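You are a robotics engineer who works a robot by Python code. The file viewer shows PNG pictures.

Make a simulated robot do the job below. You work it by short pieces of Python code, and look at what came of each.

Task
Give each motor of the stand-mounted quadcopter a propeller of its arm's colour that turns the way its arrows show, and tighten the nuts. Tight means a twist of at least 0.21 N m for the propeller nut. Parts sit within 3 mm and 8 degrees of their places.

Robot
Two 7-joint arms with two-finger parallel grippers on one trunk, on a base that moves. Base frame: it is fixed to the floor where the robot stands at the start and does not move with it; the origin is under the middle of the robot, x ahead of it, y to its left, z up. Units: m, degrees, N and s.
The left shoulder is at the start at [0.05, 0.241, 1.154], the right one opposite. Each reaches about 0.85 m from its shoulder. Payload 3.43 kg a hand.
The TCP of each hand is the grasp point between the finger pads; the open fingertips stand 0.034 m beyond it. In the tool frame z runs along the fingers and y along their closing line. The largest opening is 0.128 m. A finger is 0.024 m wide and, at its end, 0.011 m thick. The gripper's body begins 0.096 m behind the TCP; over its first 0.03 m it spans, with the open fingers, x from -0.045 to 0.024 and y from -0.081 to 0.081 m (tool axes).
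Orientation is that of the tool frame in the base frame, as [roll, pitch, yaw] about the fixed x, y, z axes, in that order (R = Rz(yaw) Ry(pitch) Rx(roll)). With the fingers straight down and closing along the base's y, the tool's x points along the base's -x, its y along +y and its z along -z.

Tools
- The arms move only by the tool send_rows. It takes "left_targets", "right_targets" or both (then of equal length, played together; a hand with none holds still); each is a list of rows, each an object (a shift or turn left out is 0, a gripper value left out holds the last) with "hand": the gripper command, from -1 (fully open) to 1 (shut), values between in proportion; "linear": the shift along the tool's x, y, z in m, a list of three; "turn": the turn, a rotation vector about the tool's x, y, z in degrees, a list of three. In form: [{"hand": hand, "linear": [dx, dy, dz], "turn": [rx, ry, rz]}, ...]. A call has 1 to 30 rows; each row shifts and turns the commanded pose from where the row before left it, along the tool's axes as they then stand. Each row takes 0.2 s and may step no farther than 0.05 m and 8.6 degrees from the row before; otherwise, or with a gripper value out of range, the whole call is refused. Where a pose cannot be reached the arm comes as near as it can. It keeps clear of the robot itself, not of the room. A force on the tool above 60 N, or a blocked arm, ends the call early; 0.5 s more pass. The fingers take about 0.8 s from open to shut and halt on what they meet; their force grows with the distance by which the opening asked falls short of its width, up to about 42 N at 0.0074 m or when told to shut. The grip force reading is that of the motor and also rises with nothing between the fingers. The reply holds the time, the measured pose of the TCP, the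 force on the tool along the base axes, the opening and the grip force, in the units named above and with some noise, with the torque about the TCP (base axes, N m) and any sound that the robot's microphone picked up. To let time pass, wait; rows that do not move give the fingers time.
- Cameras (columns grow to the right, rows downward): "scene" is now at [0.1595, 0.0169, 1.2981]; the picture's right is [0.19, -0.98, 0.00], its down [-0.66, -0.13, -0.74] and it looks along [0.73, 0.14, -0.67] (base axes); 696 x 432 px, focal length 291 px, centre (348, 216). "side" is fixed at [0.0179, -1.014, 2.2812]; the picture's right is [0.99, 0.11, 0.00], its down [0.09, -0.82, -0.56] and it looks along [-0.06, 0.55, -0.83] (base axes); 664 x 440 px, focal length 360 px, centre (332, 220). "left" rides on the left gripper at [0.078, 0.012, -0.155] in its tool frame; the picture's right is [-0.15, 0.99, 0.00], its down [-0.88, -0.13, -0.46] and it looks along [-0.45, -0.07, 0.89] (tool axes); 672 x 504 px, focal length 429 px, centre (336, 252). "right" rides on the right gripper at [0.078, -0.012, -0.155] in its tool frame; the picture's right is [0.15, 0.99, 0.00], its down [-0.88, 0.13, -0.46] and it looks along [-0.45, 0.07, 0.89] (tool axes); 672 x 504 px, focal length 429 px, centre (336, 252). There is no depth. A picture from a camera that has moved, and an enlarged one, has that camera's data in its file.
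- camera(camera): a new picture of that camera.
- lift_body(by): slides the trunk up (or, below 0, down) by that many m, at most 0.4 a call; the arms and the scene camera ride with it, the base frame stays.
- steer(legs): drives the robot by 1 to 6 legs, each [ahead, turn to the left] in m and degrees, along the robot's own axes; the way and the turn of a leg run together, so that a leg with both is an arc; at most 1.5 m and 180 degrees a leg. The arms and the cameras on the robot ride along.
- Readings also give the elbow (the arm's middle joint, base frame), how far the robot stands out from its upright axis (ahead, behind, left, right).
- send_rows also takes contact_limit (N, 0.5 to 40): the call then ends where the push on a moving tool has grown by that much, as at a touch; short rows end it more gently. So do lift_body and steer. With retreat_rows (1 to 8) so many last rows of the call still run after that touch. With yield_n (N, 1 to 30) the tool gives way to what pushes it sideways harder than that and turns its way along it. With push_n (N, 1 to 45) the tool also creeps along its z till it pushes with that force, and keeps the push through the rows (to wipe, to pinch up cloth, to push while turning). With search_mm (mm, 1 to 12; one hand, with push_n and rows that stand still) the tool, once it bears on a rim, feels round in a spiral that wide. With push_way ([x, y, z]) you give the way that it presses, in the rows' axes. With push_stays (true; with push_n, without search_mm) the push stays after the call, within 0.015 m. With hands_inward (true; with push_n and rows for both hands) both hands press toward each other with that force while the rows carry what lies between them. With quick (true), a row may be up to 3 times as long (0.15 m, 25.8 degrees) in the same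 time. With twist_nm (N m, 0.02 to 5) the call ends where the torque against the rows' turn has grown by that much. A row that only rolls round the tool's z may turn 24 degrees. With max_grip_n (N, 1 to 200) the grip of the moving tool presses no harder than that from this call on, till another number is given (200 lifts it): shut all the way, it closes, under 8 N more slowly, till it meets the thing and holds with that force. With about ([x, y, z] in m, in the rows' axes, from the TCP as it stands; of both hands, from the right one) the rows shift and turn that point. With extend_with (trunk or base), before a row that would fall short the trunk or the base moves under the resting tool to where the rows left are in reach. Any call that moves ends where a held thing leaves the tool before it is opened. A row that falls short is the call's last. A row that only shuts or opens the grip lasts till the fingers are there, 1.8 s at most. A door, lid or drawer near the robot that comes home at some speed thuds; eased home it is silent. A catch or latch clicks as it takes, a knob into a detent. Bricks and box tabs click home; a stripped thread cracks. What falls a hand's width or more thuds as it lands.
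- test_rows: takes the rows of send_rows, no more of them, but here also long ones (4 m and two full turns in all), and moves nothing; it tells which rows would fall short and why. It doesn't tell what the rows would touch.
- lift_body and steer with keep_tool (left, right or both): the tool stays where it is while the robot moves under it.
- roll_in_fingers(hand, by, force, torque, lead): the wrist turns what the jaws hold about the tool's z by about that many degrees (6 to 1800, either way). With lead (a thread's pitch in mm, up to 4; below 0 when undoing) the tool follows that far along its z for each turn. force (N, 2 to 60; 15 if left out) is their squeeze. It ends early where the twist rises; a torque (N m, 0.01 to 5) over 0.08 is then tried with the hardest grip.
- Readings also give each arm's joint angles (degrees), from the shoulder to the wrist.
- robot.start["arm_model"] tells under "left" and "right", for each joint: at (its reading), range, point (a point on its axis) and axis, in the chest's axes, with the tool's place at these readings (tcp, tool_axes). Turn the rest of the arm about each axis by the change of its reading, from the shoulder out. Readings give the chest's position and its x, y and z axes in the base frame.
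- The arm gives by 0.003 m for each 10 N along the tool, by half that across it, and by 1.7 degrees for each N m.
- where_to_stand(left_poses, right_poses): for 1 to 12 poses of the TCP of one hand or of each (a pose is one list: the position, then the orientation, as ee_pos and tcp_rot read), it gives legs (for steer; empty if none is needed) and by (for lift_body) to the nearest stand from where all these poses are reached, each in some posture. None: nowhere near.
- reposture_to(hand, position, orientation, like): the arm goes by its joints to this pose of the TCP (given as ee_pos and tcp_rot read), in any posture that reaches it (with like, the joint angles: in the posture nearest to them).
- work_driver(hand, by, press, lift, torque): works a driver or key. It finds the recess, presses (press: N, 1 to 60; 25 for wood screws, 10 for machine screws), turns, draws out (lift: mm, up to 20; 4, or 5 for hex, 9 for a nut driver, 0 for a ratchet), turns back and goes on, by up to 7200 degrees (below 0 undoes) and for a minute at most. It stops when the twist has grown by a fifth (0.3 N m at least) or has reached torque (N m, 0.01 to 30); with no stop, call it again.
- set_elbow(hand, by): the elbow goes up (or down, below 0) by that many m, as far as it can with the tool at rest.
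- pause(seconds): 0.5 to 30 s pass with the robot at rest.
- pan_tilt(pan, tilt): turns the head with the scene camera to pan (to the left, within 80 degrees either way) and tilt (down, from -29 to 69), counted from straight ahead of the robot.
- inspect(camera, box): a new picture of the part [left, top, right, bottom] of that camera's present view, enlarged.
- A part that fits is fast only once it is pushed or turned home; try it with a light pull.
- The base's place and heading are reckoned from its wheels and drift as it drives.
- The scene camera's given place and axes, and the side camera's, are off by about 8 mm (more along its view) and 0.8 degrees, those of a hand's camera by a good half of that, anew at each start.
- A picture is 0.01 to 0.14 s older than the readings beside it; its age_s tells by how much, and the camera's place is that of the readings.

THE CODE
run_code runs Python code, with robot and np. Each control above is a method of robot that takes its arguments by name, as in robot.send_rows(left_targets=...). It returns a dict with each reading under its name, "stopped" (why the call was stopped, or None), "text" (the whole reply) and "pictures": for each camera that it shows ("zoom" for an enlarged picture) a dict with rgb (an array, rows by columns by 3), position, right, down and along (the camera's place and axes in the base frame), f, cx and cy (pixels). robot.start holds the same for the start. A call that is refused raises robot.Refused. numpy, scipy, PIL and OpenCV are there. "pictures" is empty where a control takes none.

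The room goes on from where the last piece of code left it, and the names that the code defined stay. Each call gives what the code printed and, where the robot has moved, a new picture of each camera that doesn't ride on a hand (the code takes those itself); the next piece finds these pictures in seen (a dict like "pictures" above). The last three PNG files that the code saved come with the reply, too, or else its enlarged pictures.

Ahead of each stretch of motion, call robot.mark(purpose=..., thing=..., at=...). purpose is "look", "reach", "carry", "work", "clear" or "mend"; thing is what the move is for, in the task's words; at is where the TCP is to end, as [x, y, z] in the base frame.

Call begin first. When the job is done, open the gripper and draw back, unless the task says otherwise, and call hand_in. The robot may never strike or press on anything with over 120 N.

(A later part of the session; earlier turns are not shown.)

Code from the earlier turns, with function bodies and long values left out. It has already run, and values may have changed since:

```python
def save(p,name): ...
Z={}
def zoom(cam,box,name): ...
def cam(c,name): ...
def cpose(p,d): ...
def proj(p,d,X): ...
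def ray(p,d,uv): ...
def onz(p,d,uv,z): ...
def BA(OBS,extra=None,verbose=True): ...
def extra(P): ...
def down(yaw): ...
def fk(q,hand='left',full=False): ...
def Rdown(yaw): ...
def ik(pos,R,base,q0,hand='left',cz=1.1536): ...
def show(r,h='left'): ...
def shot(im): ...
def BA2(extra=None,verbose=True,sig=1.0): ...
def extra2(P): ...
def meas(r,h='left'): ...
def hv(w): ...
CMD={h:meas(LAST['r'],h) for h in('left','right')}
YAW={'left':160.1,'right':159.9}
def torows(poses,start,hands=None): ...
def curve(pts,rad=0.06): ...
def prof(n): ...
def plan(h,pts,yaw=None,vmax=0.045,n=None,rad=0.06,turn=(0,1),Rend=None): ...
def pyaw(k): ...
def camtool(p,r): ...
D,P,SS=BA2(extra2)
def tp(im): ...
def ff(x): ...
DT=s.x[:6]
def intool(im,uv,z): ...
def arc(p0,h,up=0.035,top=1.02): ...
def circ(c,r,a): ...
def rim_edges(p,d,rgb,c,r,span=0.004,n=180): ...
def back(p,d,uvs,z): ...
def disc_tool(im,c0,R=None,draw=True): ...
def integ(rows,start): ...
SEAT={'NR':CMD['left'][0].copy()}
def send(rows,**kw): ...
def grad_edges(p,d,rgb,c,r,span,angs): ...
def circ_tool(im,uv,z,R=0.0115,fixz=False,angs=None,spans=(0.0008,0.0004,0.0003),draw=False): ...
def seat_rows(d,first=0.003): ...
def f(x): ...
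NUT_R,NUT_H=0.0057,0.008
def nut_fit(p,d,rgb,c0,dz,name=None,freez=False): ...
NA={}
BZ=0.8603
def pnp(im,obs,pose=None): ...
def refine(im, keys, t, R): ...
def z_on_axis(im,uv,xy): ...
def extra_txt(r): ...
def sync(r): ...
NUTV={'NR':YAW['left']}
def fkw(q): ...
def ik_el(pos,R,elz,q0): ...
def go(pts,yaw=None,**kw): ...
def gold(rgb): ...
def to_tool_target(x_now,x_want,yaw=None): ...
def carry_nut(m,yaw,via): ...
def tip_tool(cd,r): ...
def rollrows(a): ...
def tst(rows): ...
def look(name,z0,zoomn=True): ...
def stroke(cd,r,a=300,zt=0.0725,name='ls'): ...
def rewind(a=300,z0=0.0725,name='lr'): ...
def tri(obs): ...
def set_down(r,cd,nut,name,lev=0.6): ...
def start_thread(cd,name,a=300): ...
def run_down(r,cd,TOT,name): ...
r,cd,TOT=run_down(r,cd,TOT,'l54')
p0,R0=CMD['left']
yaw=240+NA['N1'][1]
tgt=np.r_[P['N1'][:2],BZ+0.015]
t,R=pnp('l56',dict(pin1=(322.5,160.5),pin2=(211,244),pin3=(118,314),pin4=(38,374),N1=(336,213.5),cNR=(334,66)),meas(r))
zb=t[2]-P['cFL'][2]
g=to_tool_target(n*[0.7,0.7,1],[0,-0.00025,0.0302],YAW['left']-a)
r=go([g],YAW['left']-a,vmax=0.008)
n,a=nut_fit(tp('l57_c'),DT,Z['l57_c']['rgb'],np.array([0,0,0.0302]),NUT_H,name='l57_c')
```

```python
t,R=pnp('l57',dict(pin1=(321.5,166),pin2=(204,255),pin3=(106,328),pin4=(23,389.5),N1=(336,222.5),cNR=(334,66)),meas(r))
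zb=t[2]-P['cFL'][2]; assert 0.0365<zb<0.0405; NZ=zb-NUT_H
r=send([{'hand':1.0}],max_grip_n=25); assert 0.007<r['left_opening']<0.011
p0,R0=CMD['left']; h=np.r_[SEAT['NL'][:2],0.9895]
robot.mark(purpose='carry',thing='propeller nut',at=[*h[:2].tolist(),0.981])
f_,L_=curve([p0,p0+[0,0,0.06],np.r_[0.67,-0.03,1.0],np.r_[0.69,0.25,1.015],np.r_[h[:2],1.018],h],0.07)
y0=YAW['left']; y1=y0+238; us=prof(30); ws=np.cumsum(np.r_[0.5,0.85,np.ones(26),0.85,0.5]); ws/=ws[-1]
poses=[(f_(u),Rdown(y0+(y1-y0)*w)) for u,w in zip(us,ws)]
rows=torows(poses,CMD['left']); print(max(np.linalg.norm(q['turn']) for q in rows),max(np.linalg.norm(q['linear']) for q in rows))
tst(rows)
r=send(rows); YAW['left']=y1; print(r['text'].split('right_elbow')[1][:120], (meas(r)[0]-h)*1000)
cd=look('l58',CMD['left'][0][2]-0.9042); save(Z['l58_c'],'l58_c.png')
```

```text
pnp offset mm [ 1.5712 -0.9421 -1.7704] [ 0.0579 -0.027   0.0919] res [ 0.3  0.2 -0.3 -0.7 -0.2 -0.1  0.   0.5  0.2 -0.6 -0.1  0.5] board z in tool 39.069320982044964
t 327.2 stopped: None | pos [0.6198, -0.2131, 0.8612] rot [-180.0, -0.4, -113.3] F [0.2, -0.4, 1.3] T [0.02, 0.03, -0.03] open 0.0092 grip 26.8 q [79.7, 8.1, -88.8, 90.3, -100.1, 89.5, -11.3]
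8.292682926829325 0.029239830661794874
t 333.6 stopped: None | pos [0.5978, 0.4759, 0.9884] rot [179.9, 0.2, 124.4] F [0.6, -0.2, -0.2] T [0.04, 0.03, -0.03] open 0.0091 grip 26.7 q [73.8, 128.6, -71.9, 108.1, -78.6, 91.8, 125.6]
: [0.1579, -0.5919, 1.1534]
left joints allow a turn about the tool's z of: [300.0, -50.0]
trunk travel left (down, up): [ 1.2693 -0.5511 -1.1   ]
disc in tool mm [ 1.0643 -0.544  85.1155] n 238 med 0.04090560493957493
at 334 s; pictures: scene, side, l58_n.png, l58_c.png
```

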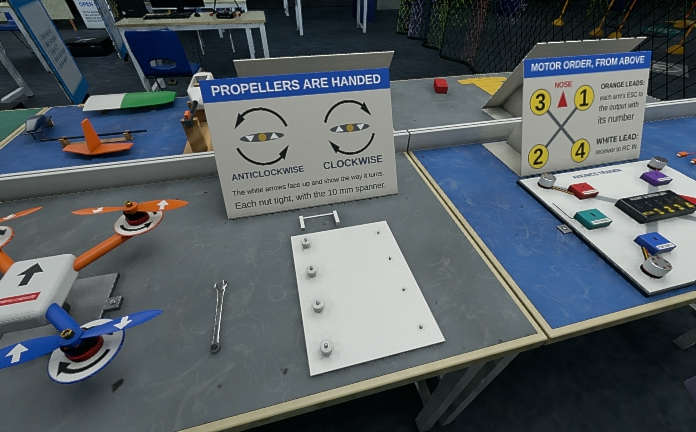

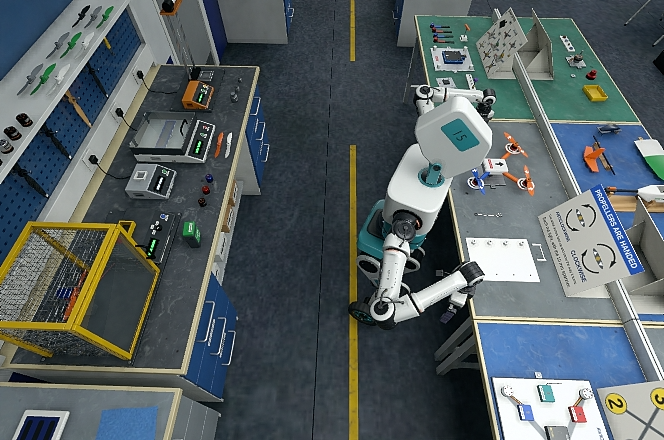

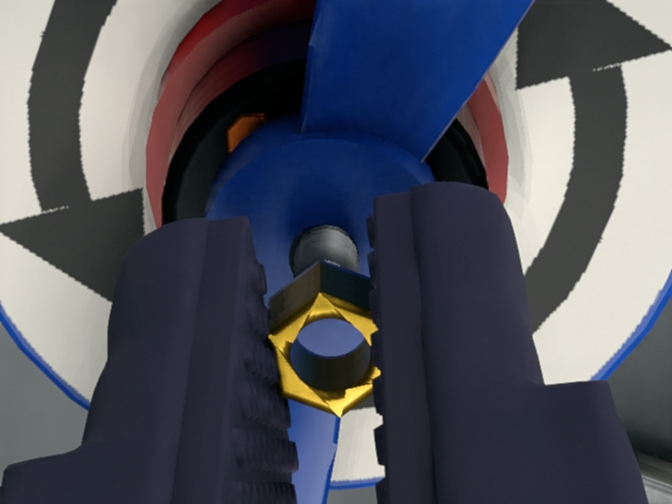

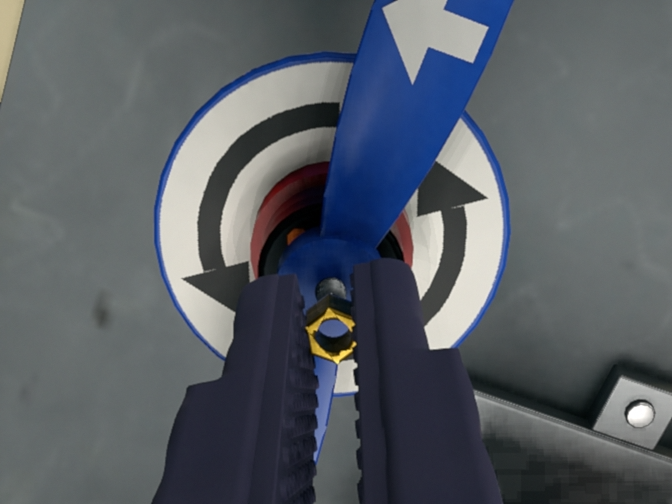

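```python
nut=intool('l58_n',(330,354.5),NZ-0.0005)
r,cd=set_down(r,cd,nut,'l59')
```

```text
nut [-0.3482 -0.3339 30.5693] tip [ 0.9236 -0.4736 44.8158]
t 334.4 stopped: None | pos [0.5972, 0.4768, 0.9848] rot [-179.9, 0.2, 124.3] F [0.0, 0.2, 1.1] T [-0.03, 0.0, 0.0] open 0.0091 grip 27.1 q [75.2, 128.6, -73.1, 108.3, -79.4, 91.9, 125.5]
  err mm [ 1.1192 -0.0661  0.0483] deg [-0.2215 -0.0309 -0.4415]
disc in tool mm [-0.2615  0.3124 80.896 ] n 229 med 0.0379318486036298
left over [-0.4039  0.476  10.027 ]
t 336.4 stopped: stopped in row 6 (left hand): the force on the tool changed by as much as was asked; the commanded pose now lies on the row's line, as far along as the tool got | pos [0.5973, 0.4768, 0.9797] rot [-179.9, 0.2, 124.3] F [0.2, -0.9, 0.5] T [-0.08, 0.03, 0.0] open 0.0091 grip 26.8 q [75.1, 128.5, -73.9, 108.4, -79.7, 91.0, 125.5]
disc in tool mm [ 0.6082 -0.178  76.2775] n 228 med 0.04344121844212026
on tip [ 0.4658 -0.0145  5.4084]
at 336 s; pictures: scene, side, l59b_n.png
```

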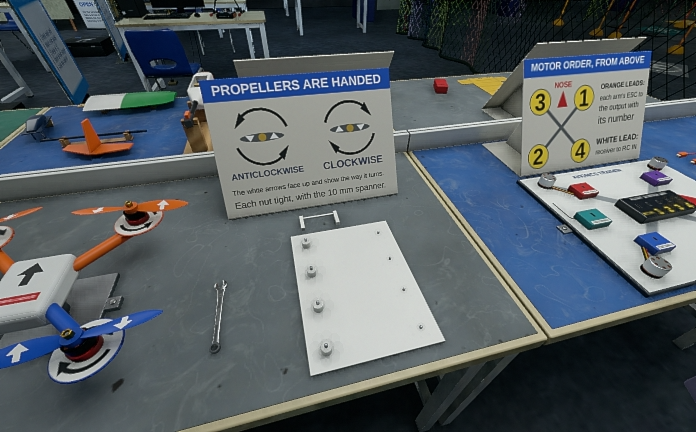

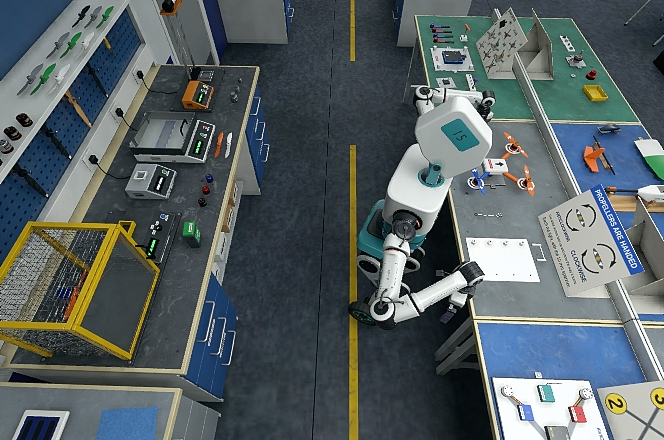

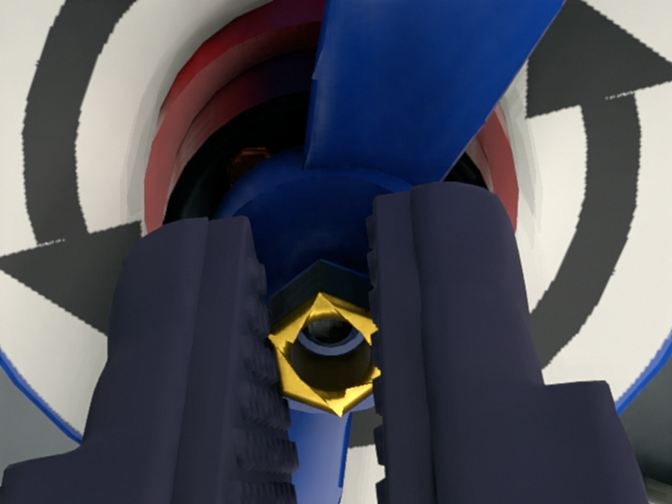

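```python
r,cd=start_thread(cd,'l60',288); TOT=288
r,dn=stroke(cd,r); TOT+=dn
if not r['stopped']: r,cd=rewind(name='l61')
```

```text
t 339.8 stopped: None | pos [0.598, 0.4776, 0.9788] rot [-179.9, 0.0, -163.4] F [0.7, 0.4, 1.7] T [0.03, 0.04, -0.01] open 0.0091 grip 26.5 q [78.1, 127.9, -75.0, 108.3, -81.2, 92.8, -161.9]
disc in tool mm [ 0.5666 -0.1264 75.4046] n 198 med 0.025186979199016968
sank 0.8728157487874755
t 343.9 stopped: None | pos [0.5979, 0.4779, 0.9777] rot [-179.9, -0.1, 137.0] F [0.1, 0.3, 0.0] T [0.01, 0.01, -0.03] open 0.0191 grip 0.0 q [49.3, 134.0, -68.4, 108.3, -66.5, 73.3, 133.0]
disc in tool mm [-0.0848 -0.9779 73.9878] n 226 med 0.0376273934218907
t 348.6 stopped: None | pos [0.5962, 0.4779, 0.9762] rot [-179.9, 0.1, -163.5] F [-1.1, 0.6, 0.5] T [-0.05, 0.0, -0.01] open 0.0093 grip 20.6 q [77.8, 128.2, -75.2, 108.6, -81.1, 92.4, -161.9]
rolled 295
t 353.1 stopped: None | pos [0.5978, 0.479, 0.9773] rot [-179.7, 0.1, 136.4] F [0.3, 0.4, -1.2] T [-0.02, -0.02, 0.02] open 0.0193 grip 0.0 q [50.5, 133.8, -68.9, 108.4, -67.2, 73.7, 132.8]
disc in tool mm [-0.144  -0.3692 73.2158] n 229 med 0.039962460978267
at 353 s; pictures: scene, side, l60b_n.png, l61_n.png
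```

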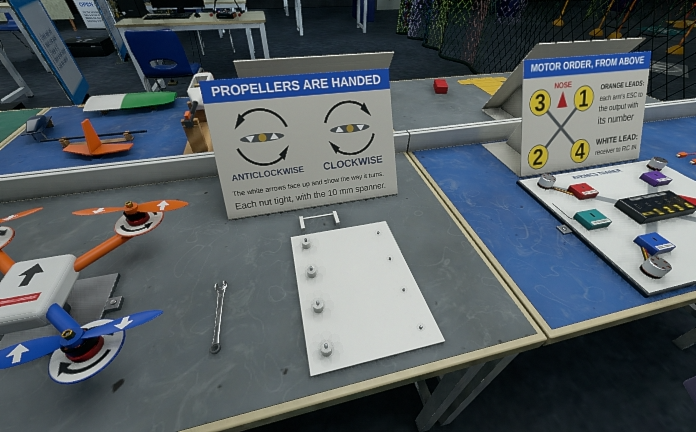

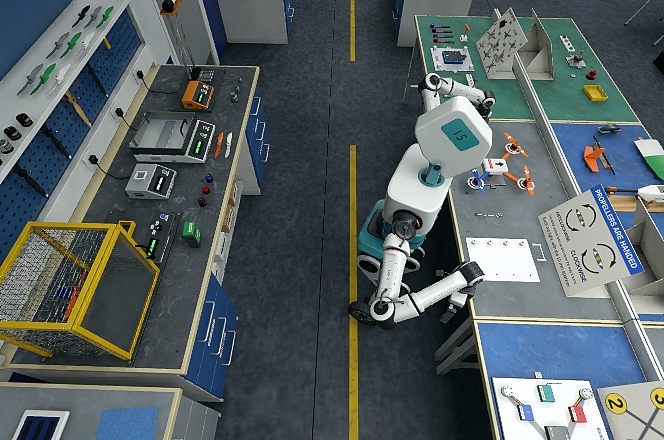

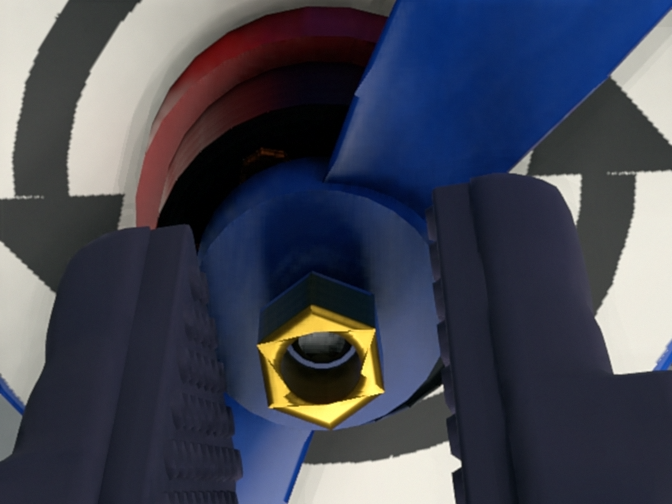

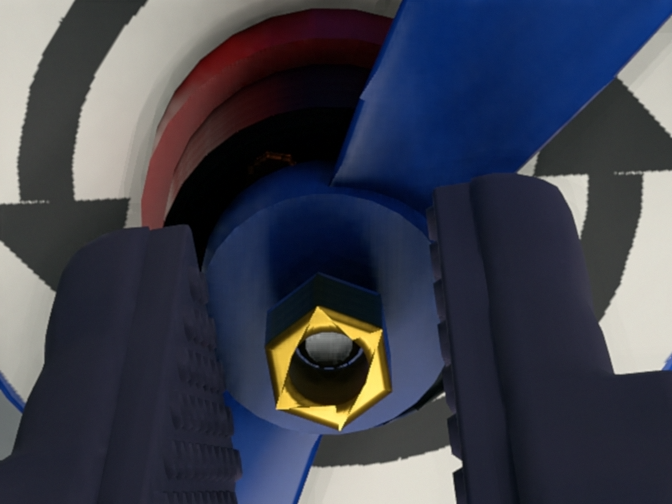

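```python
TOT=588
for i in range(4):
    r,dn=stroke(cd,r,a=300 if i<3 else 305); TOT+=(dn if r['stopped'] else (300 if i<3 else 305))
    if r['stopped'] or i==3: break
    r,cd=rewind(name='l62_%d'%i)
print(TOT); cd=look('l62_end',0.072)
```

```text
t 358.2 stopped: None | pos [0.5977, 0.4783, 0.9765] rot [-179.6, -0.1, -163.4] F [0.2, -1.9, -0.8] T [0.04, -0.05, -0.04] open 0.0094 grip 18.4 q [77.3, 128.1, -75.4, 108.4, -80.9, 91.9, -162.0]
rolled 295
t 362.5 stopped: None | pos [0.5972, 0.4773, 0.9766] rot [-179.8, -0.1, 136.8] F [0.4, 0.4, -0.1] T [-0.01, 0.04, -0.01] open 0.0182 grip 0.1 q [50.0, 133.9, -68.5, 108.4, -67.0, 73.8, 133.2]
disc in tool mm [ 0.0654 -0.3386 73.0472] n 226 med 0.03814053185463226
t 367.1 stopped: None | pos [0.5966, 0.4776, 0.9755] rot [-179.8, -0.1, -163.4] F [0.7, -0.3, -0.4] T [0.0, 0.03, 0.03] open 0.0091 grip 24.4 q [78.0, 127.9, -75.2, 108.4, -81.3, 92.7, -161.8]
rolled 295
t 370.7 stopped: None | pos [0.5962, 0.4772, 0.9754] rot [-179.9, -0.2, 137.0] F [0.8, -1.0, 0.2] T [0.0, -0.01, -0.01] open 0.0196 grip 0.0 q [50.2, 133.9, -68.5, 108.6, -67.1, 73.8, 133.4]
disc in tool mm [-0.09    0.0942 72.1054] n 225 med 0.03611600209443844
t 375.3 stopped: None | pos [0.5978, 0.4775, 0.9751] rot [-179.9, -0.3, -163.3] F [-0.7, 2.0, 0.7] T [0.06, 0.0, -0.02] open 0.0093 grip 20.3 q [78.7, 127.9, -76.0, 108.6, -81.7, 92.7, -161.7]
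rolled 295
t 379.2 stopped: None | pos [0.5972, 0.4772, 0.9772] rot [-179.9, 0.0, 136.8] F [-0.2, 0.0, -0.1] T [-0.01, -0.01, -0.01] open 0.0195 grip 0.1 q [52.0, 133.5, -69.1, 108.7, -68.2, 74.7, 133.7]
disc in tool mm [ 0.0068  0.1769 72.8344] n 227 med 0.03317972582145279
t 383.6 stopped: stopped in row 15 (left hand): the torque grew by the amount asked; the commanded pose is now the measured one | pos [0.5974, 0.4778, 0.9763] rot [-179.8, -0.3, -159.2] F [1.4, -0.4, -0.2] T [0.01, -0.01, 0.07] open 0.0097 grip 19.8 q [76.8, 128.0, -74.9, 108.2, -80.6, 92.0, -157.8]
rolled 292
1779.5
disc in tool mm [ 0.1387 -0.0856 72.0258] n 193 med 0.0331758996633541
at 384 s; pictures: scene, side, l62_1_n.png, l62_2_n.png, l62_end_n.png
```

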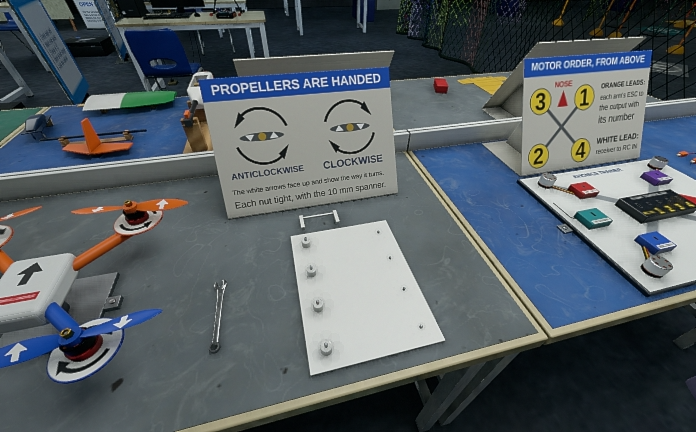

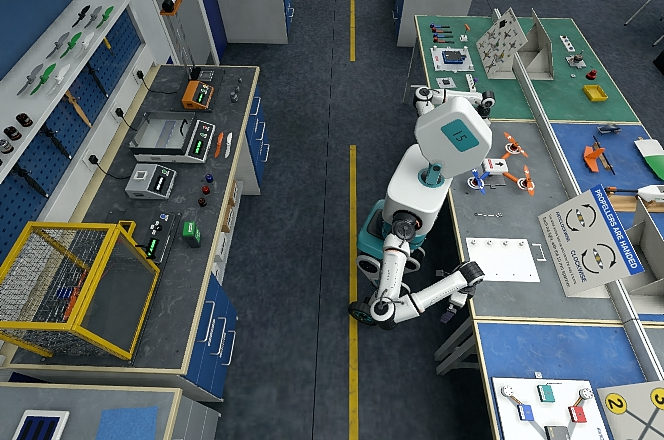

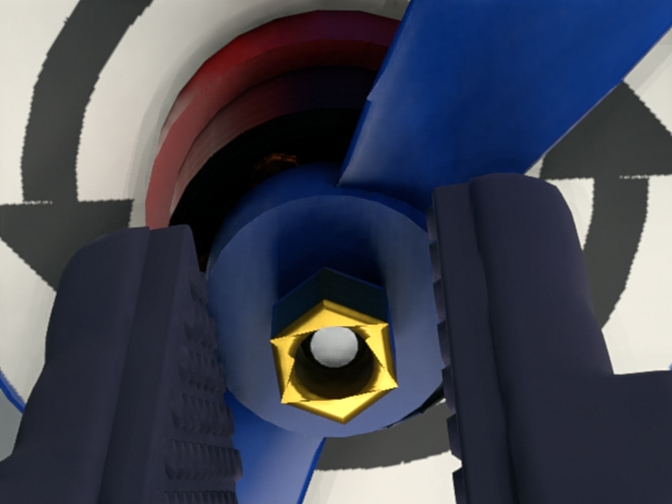

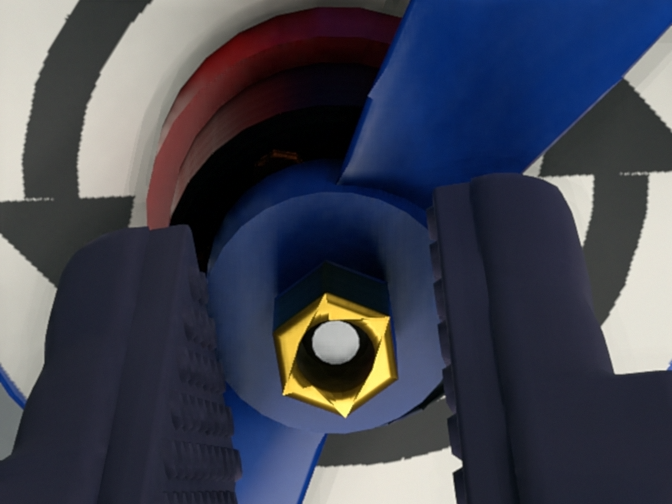

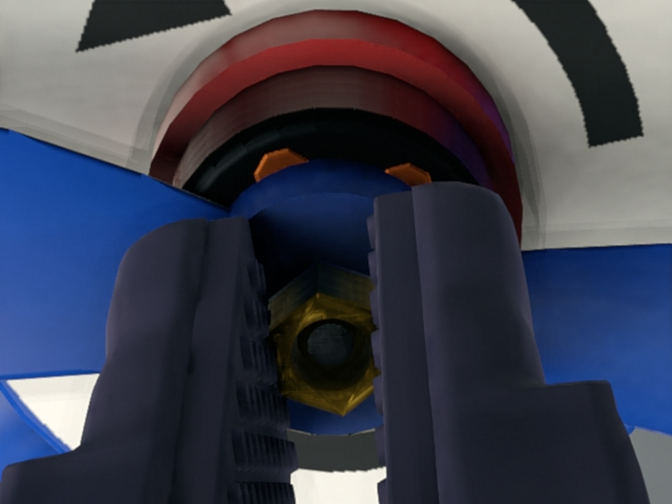

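```python
zoom('scene',[196,328,236,358],'sp_ring')
zoom('side',[468,203,508,229],'sp_side')
zoom('scene',[200,272,240,302],'sp_jaw')
```

```text
sp_ring (432, 696, 3) {'position': array([ 0.3966, -0.0809,  1.2985]), 'right': array([-0.1608, -0.987 ,  0.    ]), 'down': array([-0.6656,  0.1084, -0.7384]), 'along': array([ 0.7288, -0.1187, -0.6743]), 'f': 4184.1, 'cx': 2248.8, 'cy': -1612.8, 'age_s': 0.031}
sp_side (440, 664, 3) {'position': array([ 0.0179, -1.014 ,  2.2812]), 'right': array([0.9937, 0.1121, 0.    ]), 'down': array([ 0.093 , -0.8247, -0.5579]), 'along': array([-0.0625,  0.5544, -0.8299]), 'f': 5757.8, 'cx': -2164.0, 'cy': 284.0, 'age_s': 0.106}
sp_jaw (432, 696, 3) {'position': array([ 0.3966, -0.0809,  1.2985]), 'right': array([-0.1608, -0.987 ,  0.    ]), 'down': array([-0.6656,  0.1084, -0.7384]), 'along': array([ 0.7288, -0.1187, -0.6743]), 'f': 4184.1, 'cx': 2191.2, 'cy': -806.4, 'age_s': 0.031}
at 384 s; pictures: sp_ring.png, sp_side.png, sp_jaw.png
```

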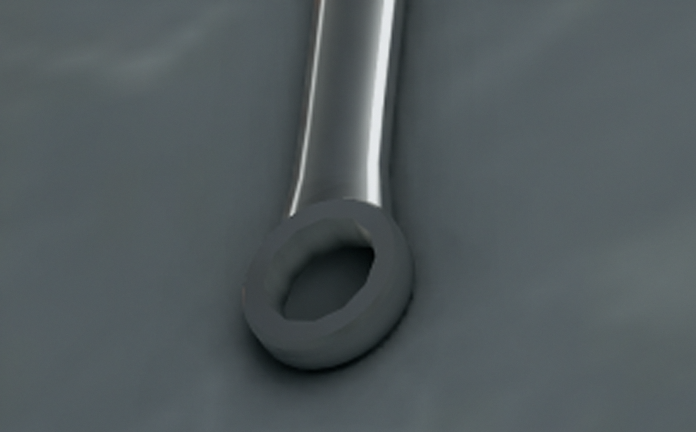

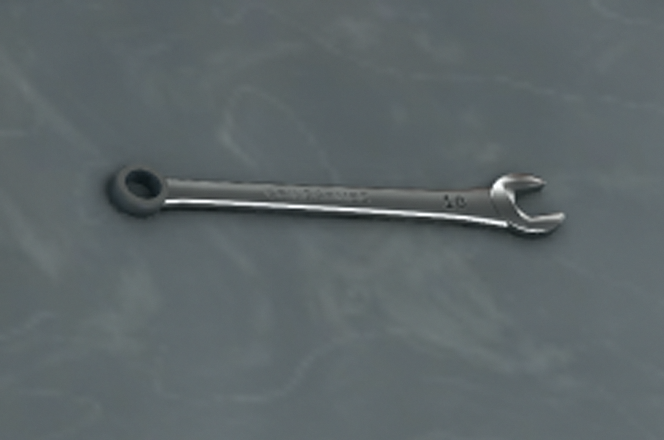

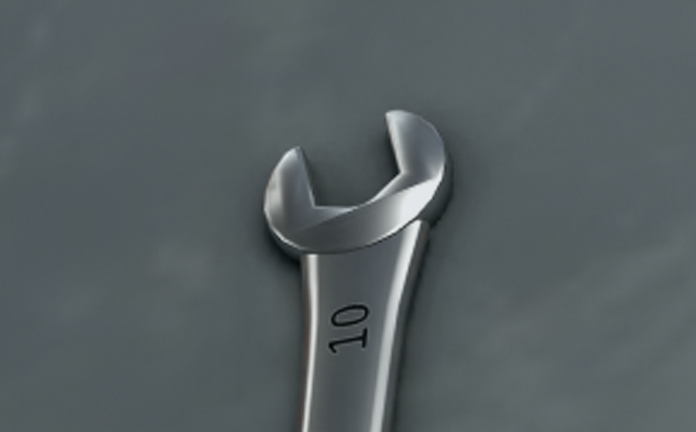

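```python
dl=D['left']; ds=D['scene']
def T2(a,b,ia='l36_sp',ib='sp_jaw'): return tri([(Z[ia],dl,np.array(a)+.5),(Z[ib],ds,np.array(b)+.5)])
SPW=dict(A=T2((141,267),(389,111)),B=T2((163,297),(299,146)),A2=T2((173,249),(402,173)),B2=T2((191,279),(315,207)),ring=T2((566,164),(318,270),ib='sp_ring'))
for k,v in SPW.items(): print(k,v)
for z in (0.820,):
    q={k:onz(Z['l36_sp'],dl,uv,z) for k,uv in dict(A=(141,267),B=(163,297),A2=(173,249),B2=(191,279),ring=(566,164),e1=(370,192),e2=(377,225),neck=(205,254)).items()}
    print({k:v[:2] for k,v in q.items()})
    ax=(q['A']+q['B']-q['A2']-q['B2']); print('jaw axis',np.degrees(np.arctan2(ax[1],ax[0])),'depth',np.linalg.norm(ax)/2,'width',np.linalg.norm(q['A']-q['B']),np.linalg.norm(q['A2']-q['B2']),'shank',np.linalg.norm(q['e1']-q['e2']))
    ax=q['neck']-q['ring']; print('shank dir',np.degrees(np.arctan2(ax[1],ax[0])),np.linalg.norm(ax))
# thicknesses: top and bottom edge seen from the scene camera
def height(im,top,bot,ztop):
    X=onz(Z[im],ds,top,ztop); c,v=ray(Z[im],ds,bot); t=((X[:2]-c[:2])@v[:2])/(v[:2]@v[:2]); return (ztop-(c+t*v)[2])*1000
print('ring',height('sp_ring',(297,342),(318,369),0.8235),'jaw',height('sp_jaw',(444,160),(453,178),0.821))
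zoom('scene',[300,355,340,385],'bd_corner')
```

```text
A [0.7608 0.1007 0.8226]
B [0.7562 0.1109 0.8236]
A2 [0.7498 0.097  0.8238]
B2 [0.7465 0.1073 0.8233]
ring [0.631  0.0935 0.8258]
{'A': array([0.7614, 0.1015]), 'B': array([0.757 , 0.1118]), 'A2': array([0.7504, 0.0979]), 'B2': array([0.7472, 0.1079]), 'ring': array([0.6304, 0.0943]), 'e1': array([0.6887, 0.0919]), 'e2': array([0.6882, 0.1019]), 'neck': array([0.7412, 0.1012])}
jaw axis 20.00062644467698 depth 0.011025516755697578 width 0.0112039164347101 0.01050633382453425 shank 0.010029634623159872
shank dir 3.528296233920873 0.11105487892460171
ring 7.1960334880581955 jaw 4.131970851426914
bd_corner (432, 696, 3) {'position': array([ 0.3966, -0.0809,  1.2985]), 'right': array([-0.1608, -0.987 ,  0.    ]), 'down': array([-0.6656,  0.1084, -0.7384]), 'along': array([ 0.7288, -0.1187, -0.6743]), 'f': 4184.1, 'cx': 751.2, 'cy': -2001.6, 'age_s': 0.031}
at 384 s; pictures: bd_corner.png
```

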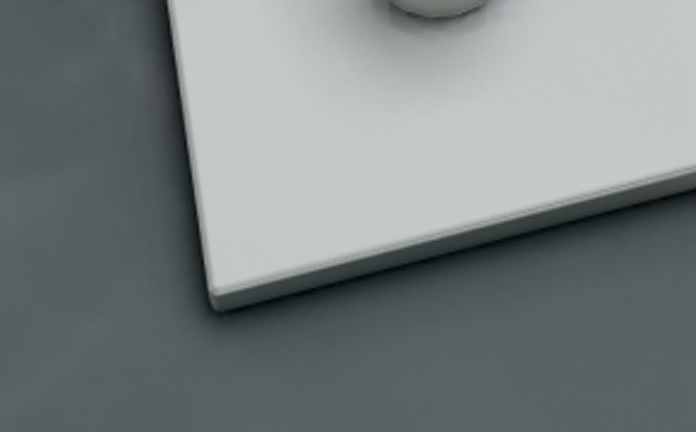

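```python
print('board',height('bd_corner',(213,288),(219,311),0.8203))
sync(r); print(YAW); NUTV['NL']=YAW['left']
p0,R0=CMD['left']
robot.mark(purpose='clear',thing='propeller nut',at=(p0+[0,0,0.03]).tolist())
send([{'hand':hv(0.026)}],max_grip_n=200)
look('l63',0.072)
SPG=np.array([0.6965,0.0975]); SPYAW=363.5
robot.mark(purpose='reach',thing='10 mm spanner',at=[*SPG.tolist(),0.854])
tgt=np.r_[SPG,0.872]
r=go([p0+[0,0,0.045],np.r_[0.69,0.26,1.015],np.r_[SPG+[0,0.0],0.99],tgt],SPYAW,rad=0.06,turn=(0.05,0.9),still=1)
cam('left','l64')
zoom('left',[256,30,416,150],'l64_j')
zoom('left',[286,250,406,340],'l64_r')
```

```text
board 6.677826067039039
{'left': np.float64(200.8), 'right': 159.9}
t 384.3 stopped: None | pos [0.5973, 0.4778, 0.9763] rot [-179.8, -0.3, -159.1] F [0.1, 0.4, 0.2] T [-0.02, 0.02, -0.01] open 0.0265 grip 0.1 q [76.8, 128.0, -74.9, 108.2, -80.6, 92.0, -157.8]
disc in tool mm [ 0.1213 -0.1657 71.8785] n 219 med 0.03238109243901971
t 390.1 stopped: None | pos [0.6971, 0.0973, 0.8712] rot [-179.9, 0.1, 3.8] F [0.0, -0.5, -0.5] T [0.03, -0.01, -0.01] open 0.0265 grip 0.0 q [60.7, 64.5, -65.5, 120.2, -101.6, 94.3, 76.3]
  err mm [ 0.6 -0.2 -0.8] deg [0.0934 0.1062 0.2999]
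l64 {'position': array([0.7753, 0.0903, 1.0266]), 'right': array([-0.0817, -0.9966, -0.003 ]), 'down': array([-0.8862,  0.0713,  0.4576]), 'along': array([-0.4558,  0.0401, -0.8892]), 'f': 429.2, 'cx': 336.0, 'cy': 252.0, 'age_s': 0.034}
l64_j (504, 672, 3) {'position': array([0.7753, 0.0903, 1.0266]), 'right': array([-0.0817, -0.9966, -0.003 ]), 'down': array([-0.8862,  0.0713,  0.4576]), 'along': array([-0.4558,  0.0401, -0.8892]), 'f': 1802.7, 'cx': 336.0, 'cy': 932.4, 'age_s': 0.034}
l64_r (504, 672, 3) {'position': array([0.7753, 0.0903, 1.0266]), 'right': array([-0.0817, -0.9966, -0.003 ]), 'down': array([-0.8862,  0.0713,  0.4576]), 'along': array([-0.4558,  0.0401, -0.8892]), 'f': 2403.6, 'cx': 280.0, 'cy': 11.2, 'age_s': 0.034}
at 390 s; pictures: scene, side, l64.png, l64_j.png, l64_r.png
```

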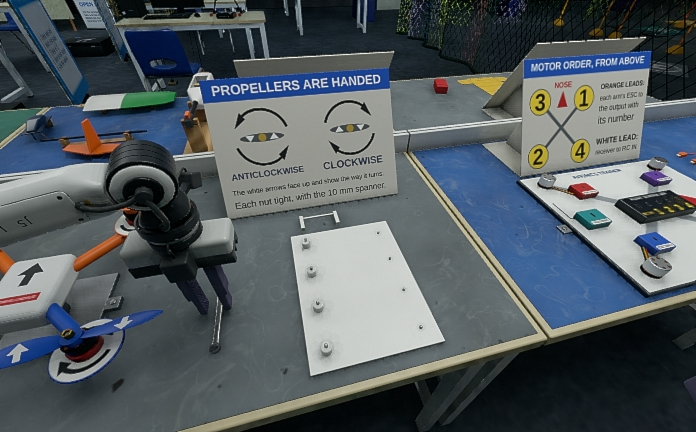

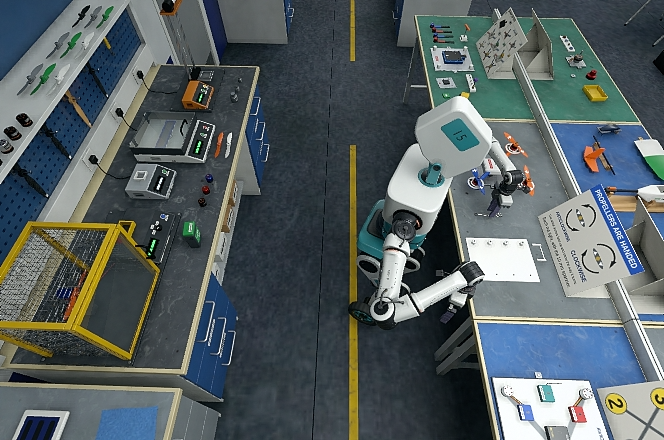

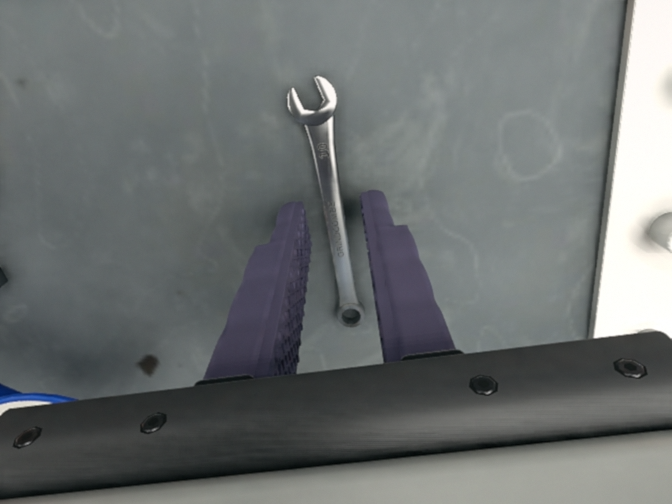

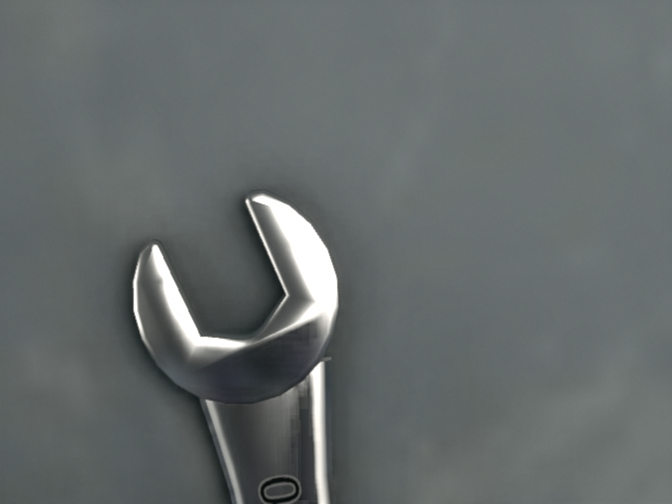

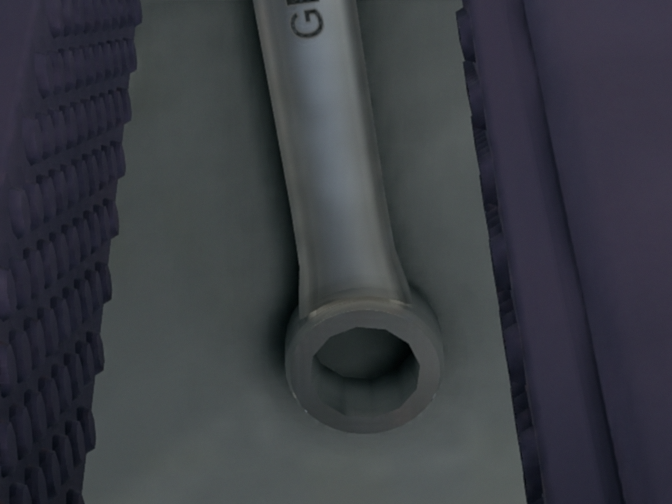

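```python
def jaw(im,pts,z):
    A,B,A2,B2=[intool(im,uv,z) for uv in pts]
    ax=(A+B-A2-B2); ang=np.degrees(np.arctan2(ax[1],ax[0])); u=ax/np.linalg.norm(ax)
    ctr=(A2+B2)/2+u*0.00285
    print('jaw centre',ctr*1000,'axis',round(ang,1),'width',np.linalg.norm(np.cross(A-B,u))*1000,np.linalg.norm(np.cross(A2-B2,u))*1000,'depth',np.linalg.norm(ax)*500)
    return ctr,ang
jc,ja=jaw('l64_j',[(246,200),(158,243),(287,295),(200,337)],0.0502)
rg=intool('l64_r',(365,371),0.0473); nk=intool('l64_j',(277,470),0.0505); print('ring',rg*1000,'neck',nk*1000,np.degrees(np.arctan2(nk[1]-rg[1],nk[0]-rg[0])))
ys=rg[1]+(nk[1]-rg[1])*(-rg[0])/(nk[0]-rg[0]); an=np.degrees(np.arctan2(nk[1]-rg[1],nk[0]-rg[0])); print(ys*1000)
assert abs(ys)<0.003 and abs(an)<3
rows=[{'linear':[0,0.8*(ys+0.00025),0.005],'turn':[0,0,an]},{'linear':[0,0,0.005]},{'linear':[0,0,0.004]},{'linear':[0,0,0.002]}]+[{'linear':[0,0,0.001]}]*7
r=send(rows,contact_limit=3); YAW['left']-=an
cam('left','l65')
zoom('scene',[185,290,255,345],'s65')
```

```text
jaw centre [54.4932 -2.8463 50.2   ] axis -14.8 width 10.610197794098907 10.704661627146715 depth 10.675931127682189
ring [-66.838   -1.0555  47.3   ] neck [34.421  -1.2654 50.5   ] -0.11878542200155907
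-1.1940734536323896
t 392.2 stopped: stopped in row 8 (left hand): the force on the tool changed by as much as was asked; the commanded pose now lies on the row's line, as far along as the tool got | pos [0.6988, 0.0995, 0.8545] rot [-179.9, 0.1, 3.8] F [-0.6, 1.3, 0.5] T [-0.03, -0.03, 0.01] open 0.0265 grip 0.1 q [58.7, 64.4, -66.5, 119.4, -103.8, 92.0, 75.8]
l65 {'position': array([0.7767, 0.0901, 1.0086]), 'right': array([-0.0788, -0.9969, -0.0029]), 'down': array([-0.8862,  0.0688,  0.4583]), 'along': array([-0.4567,  0.0387, -0.8888]), 'f': 429.2, 'cx': 336.0, 'cy': 252.0, 'age_s': 0.04}
s65 (432, 696, 3) {'position': array([ 0.3965, -0.0809,  1.3005]), 'right': array([-0.1608, -0.987 ,  0.    ]), 'down': array([-0.6655,  0.1084, -0.7385]), 'along': array([ 0.7289, -0.1187, -0.6743]), 'f': 2282.2, 'cx': 1353.4, 'cy': -581.2, 'age_s': 0.016}
at 392 s; pictures: scene, side, l65.png, s65.png
```

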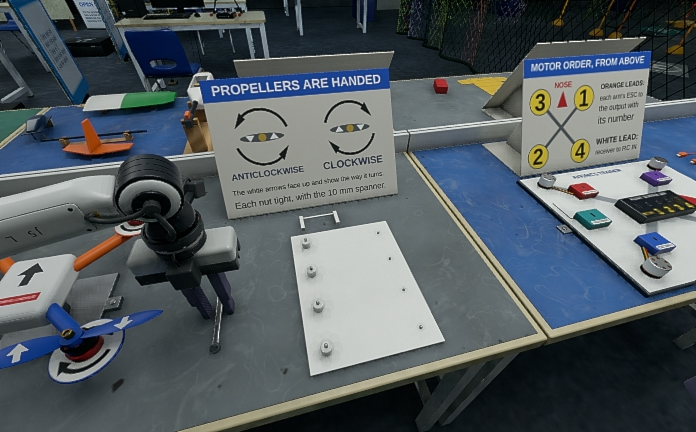

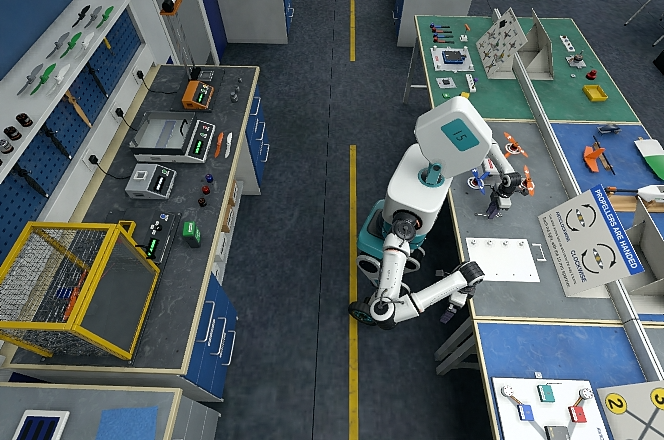

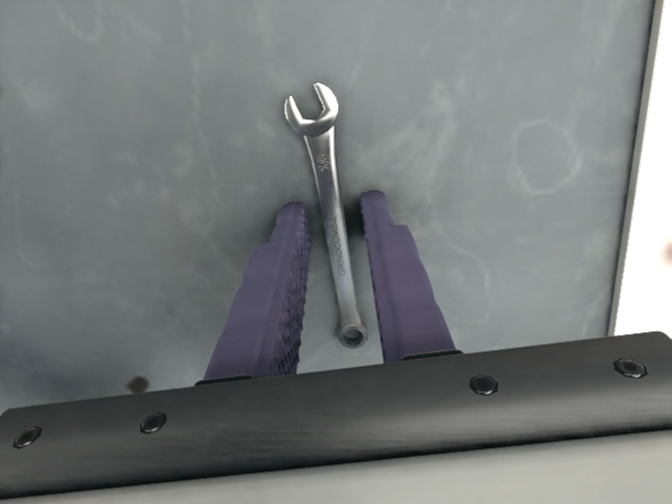

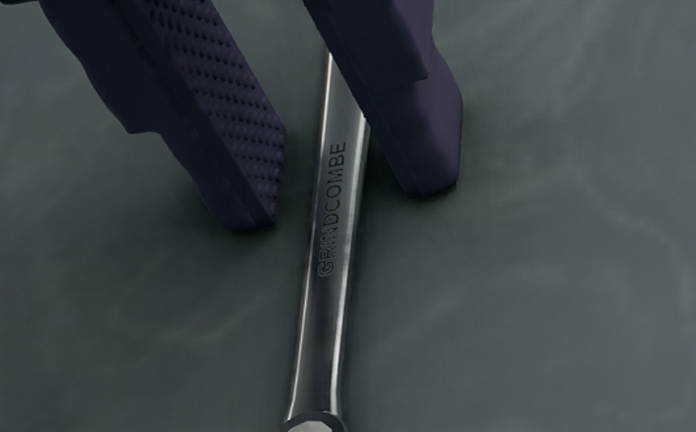

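```python
SPHOME=meas(r)
r=send([{'hand':1.0}],max_grip_n=200)
zoom('left',[256,40,416,160],'l66_j')
zoom('scene',[185,290,255,345],'s66')
def vang(im,a,b,z=0.029):
    d=intool(im,a,z)-intool(im,b,z); return np.degrees(np.arctan2(d[1],d[0]))
for m,im,psi,a,b in [('NR','l34_n',296.2,(318,306),(344,430)),('FR','l47_n',434.7,(317,298),(346,419)),('FL','l55_n',237.3,(319,292),(347,413))]:
    NUTV[m]=(psi-vang(im,a,b))%60; print(m,vang(im,a,b),NUTV[m])
save(Z['l63_n'],'l63_n.png')
```

```text
t 393.2 stopped: None | pos [0.6967, 0.0981, 0.853] rot [-179.9, 0.0, 3.8] F [0.2, 0.2, 0.6] T [0.02, -0.01, 0.02] open 0.0098 grip 41.8 q [58.7, 64.4, -66.5, 119.6, -103.8, 92.0, 75.9]
l66_j (504, 672, 3) {'position': array([0.777 , 0.092 , 1.0086]), 'right': array([-0.0806, -0.9967, -0.0023]), 'down': array([-0.8866,  0.0707,  0.4571]), 'along': array([-0.4554,  0.0389, -0.8894]), 'f': 1802.7, 'cx': 336.0, 'cy': 890.4, 'age_s': 0.044}
s66 (432, 696, 3) {'position': array([ 0.3966, -0.0809,  1.3005]), 'right': array([-0.1607, -0.987 ,  0.    ]), 'down': array([-0.6655,  0.1084, -0.7384]), 'along': array([ 0.7288, -0.1187, -0.6743]), 'f': 2282.2, 'cx': 1353.4, 'cy': -581.2, 'age_s': 0.02}
NR -2.109523161375653 58.30952316137564
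FR -3.6536809399434236 18.353680939943388
FL -3.2667602241038693 0.5667602241038878
at 393 s; pictures: scene, side, l66_j.png, s66.png, l63_n.png
```

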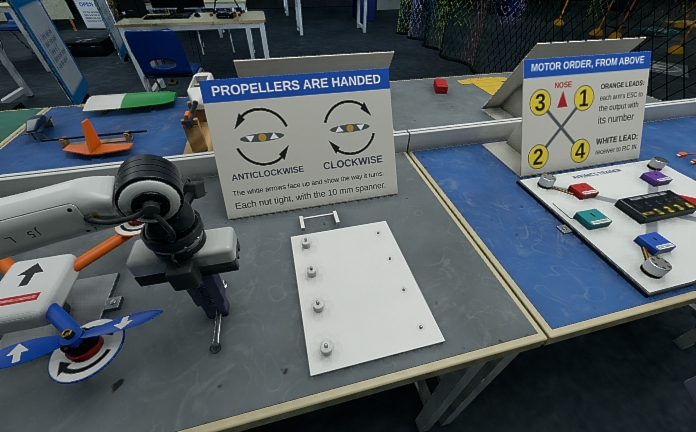

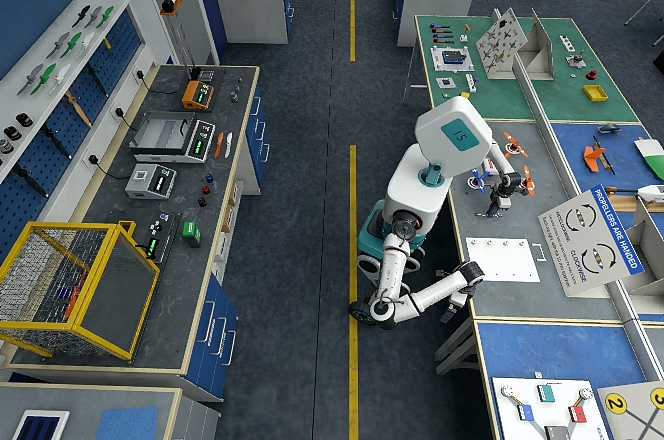

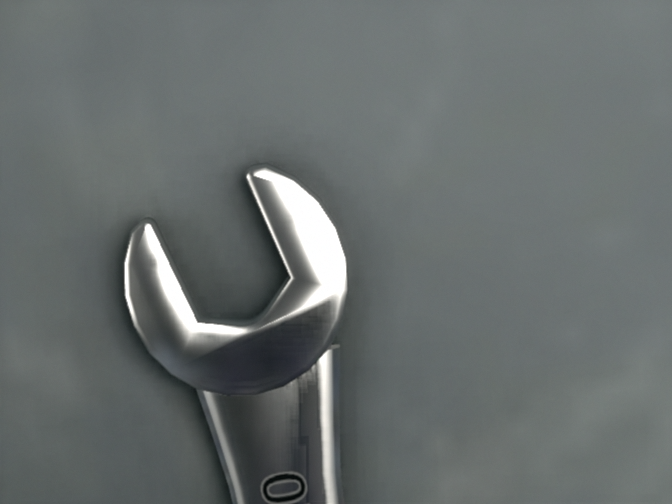

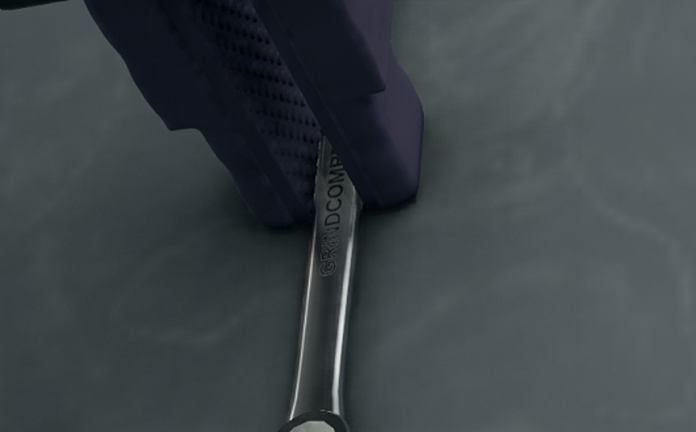

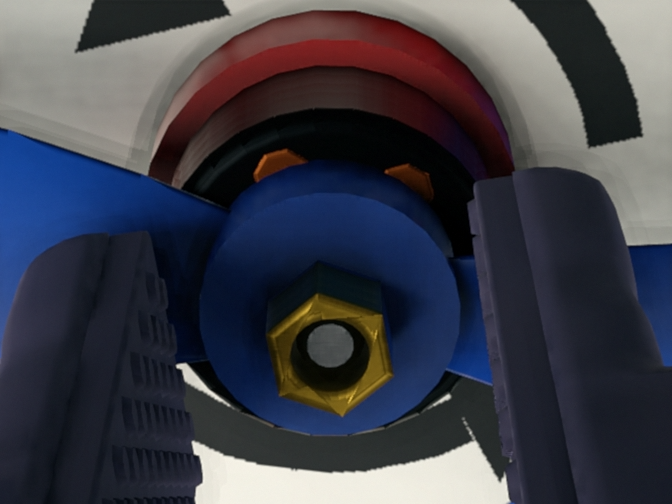

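```python
NUTV['NL']=(200.9-vang('l63_n',(317,292),(343,416)))%60
JP=[(248,175),(150,222),(290,277),(198,322)]
jc,ja=jaw('l66_j',JP,0.0312)
YAW['left']=363.8; sync(r); SPHOME=(meas(r)[0],363.8)
WZ=0.976
def jaw_pose(m,near,back,up):
    psi=NUTV[m]+ja; psi+=60*np.round((near-psi)/60); Rt=Rdown(psi)
    u=np.array([np.cos(np.radians(ja)),np.sin(np.radians(ja)),0])
    return np.r_[SEAT[m][:2]-(Rt@(jc+u*back))[:2],WZ+up],psi
h,psi=jaw_pose('FR',364,0.018,0.008); print(h,psi)
p0=CMD['left'][0]
robot.mark(purpose='carry',thing='10 mm spanner',at=jaw_pose('FR',364,0,0)[0].tolist())
r=go([p0+[0.005,0,0.09],np.r_[0.75,0.16,1.005],h+[0,0,0.02],h],psi,vmax=0.03,rad=0.05,still=1)
def jlook(name,z0,x0=0.072):
    p=robot.inspect(camera='left',box=[186,0,446,195])['pictures']['zoom']; Z[name+'_c']=p
    cd=disc_tool(name+'_c',[x0,-0.005,z0],draw=True)
    p=robot.inspect(camera='left',box=[246,20,366,140])['pictures']['zoom']
    p=robot.inspect(camera='left',box=[230,15,390,135])['pictures']['zoom']; Z[name+'_j']=p; save(p,name+'_j.png')
    return cd
cd=jlook('l67',0.080)
cam('left','l67')
```

```text
jaw centre [54.5483 -1.9702 31.2   ] axis -15.0 width 10.766056673303463 10.389612374385523 depth 10.499287565921799
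[0.7946 0.2371 0.984 ] 363.3355207150602
t 396.5 stopped: None | pos [0.7956, 0.2386, 0.9852] rot [-179.9, 0.0, 3.4] F [0.4, 0.5, -0.2] T [0.01, 0.03, 0.01] open 0.0098 grip 42.0 q [71.2, 74.0, -55.3, 96.5, -93.5, 107.1, 43.7]
  err mm [0.9844 1.4771 1.2   ] deg [0.0998 0.0059 0.0645]
disc in tool mm [71.8184 -6.0282 80.983 ] n 147 med 0.020681062243413373
l67 {'position': array([0.8739, 0.2299, 1.1399]), 'right': array([-0.0892, -0.996 , -0.0015]), 'down': array([-0.8858,  0.0787,  0.4573]), 'along': array([-0.4554,  0.0422, -0.8894]), 'f': 429.2, 'cx': 336.0, 'cy': 252.0, 'age_s': 0.044}
at 396 s; pictures: scene, side, l67_c_fit.png, l67_j.png, l67.png
```

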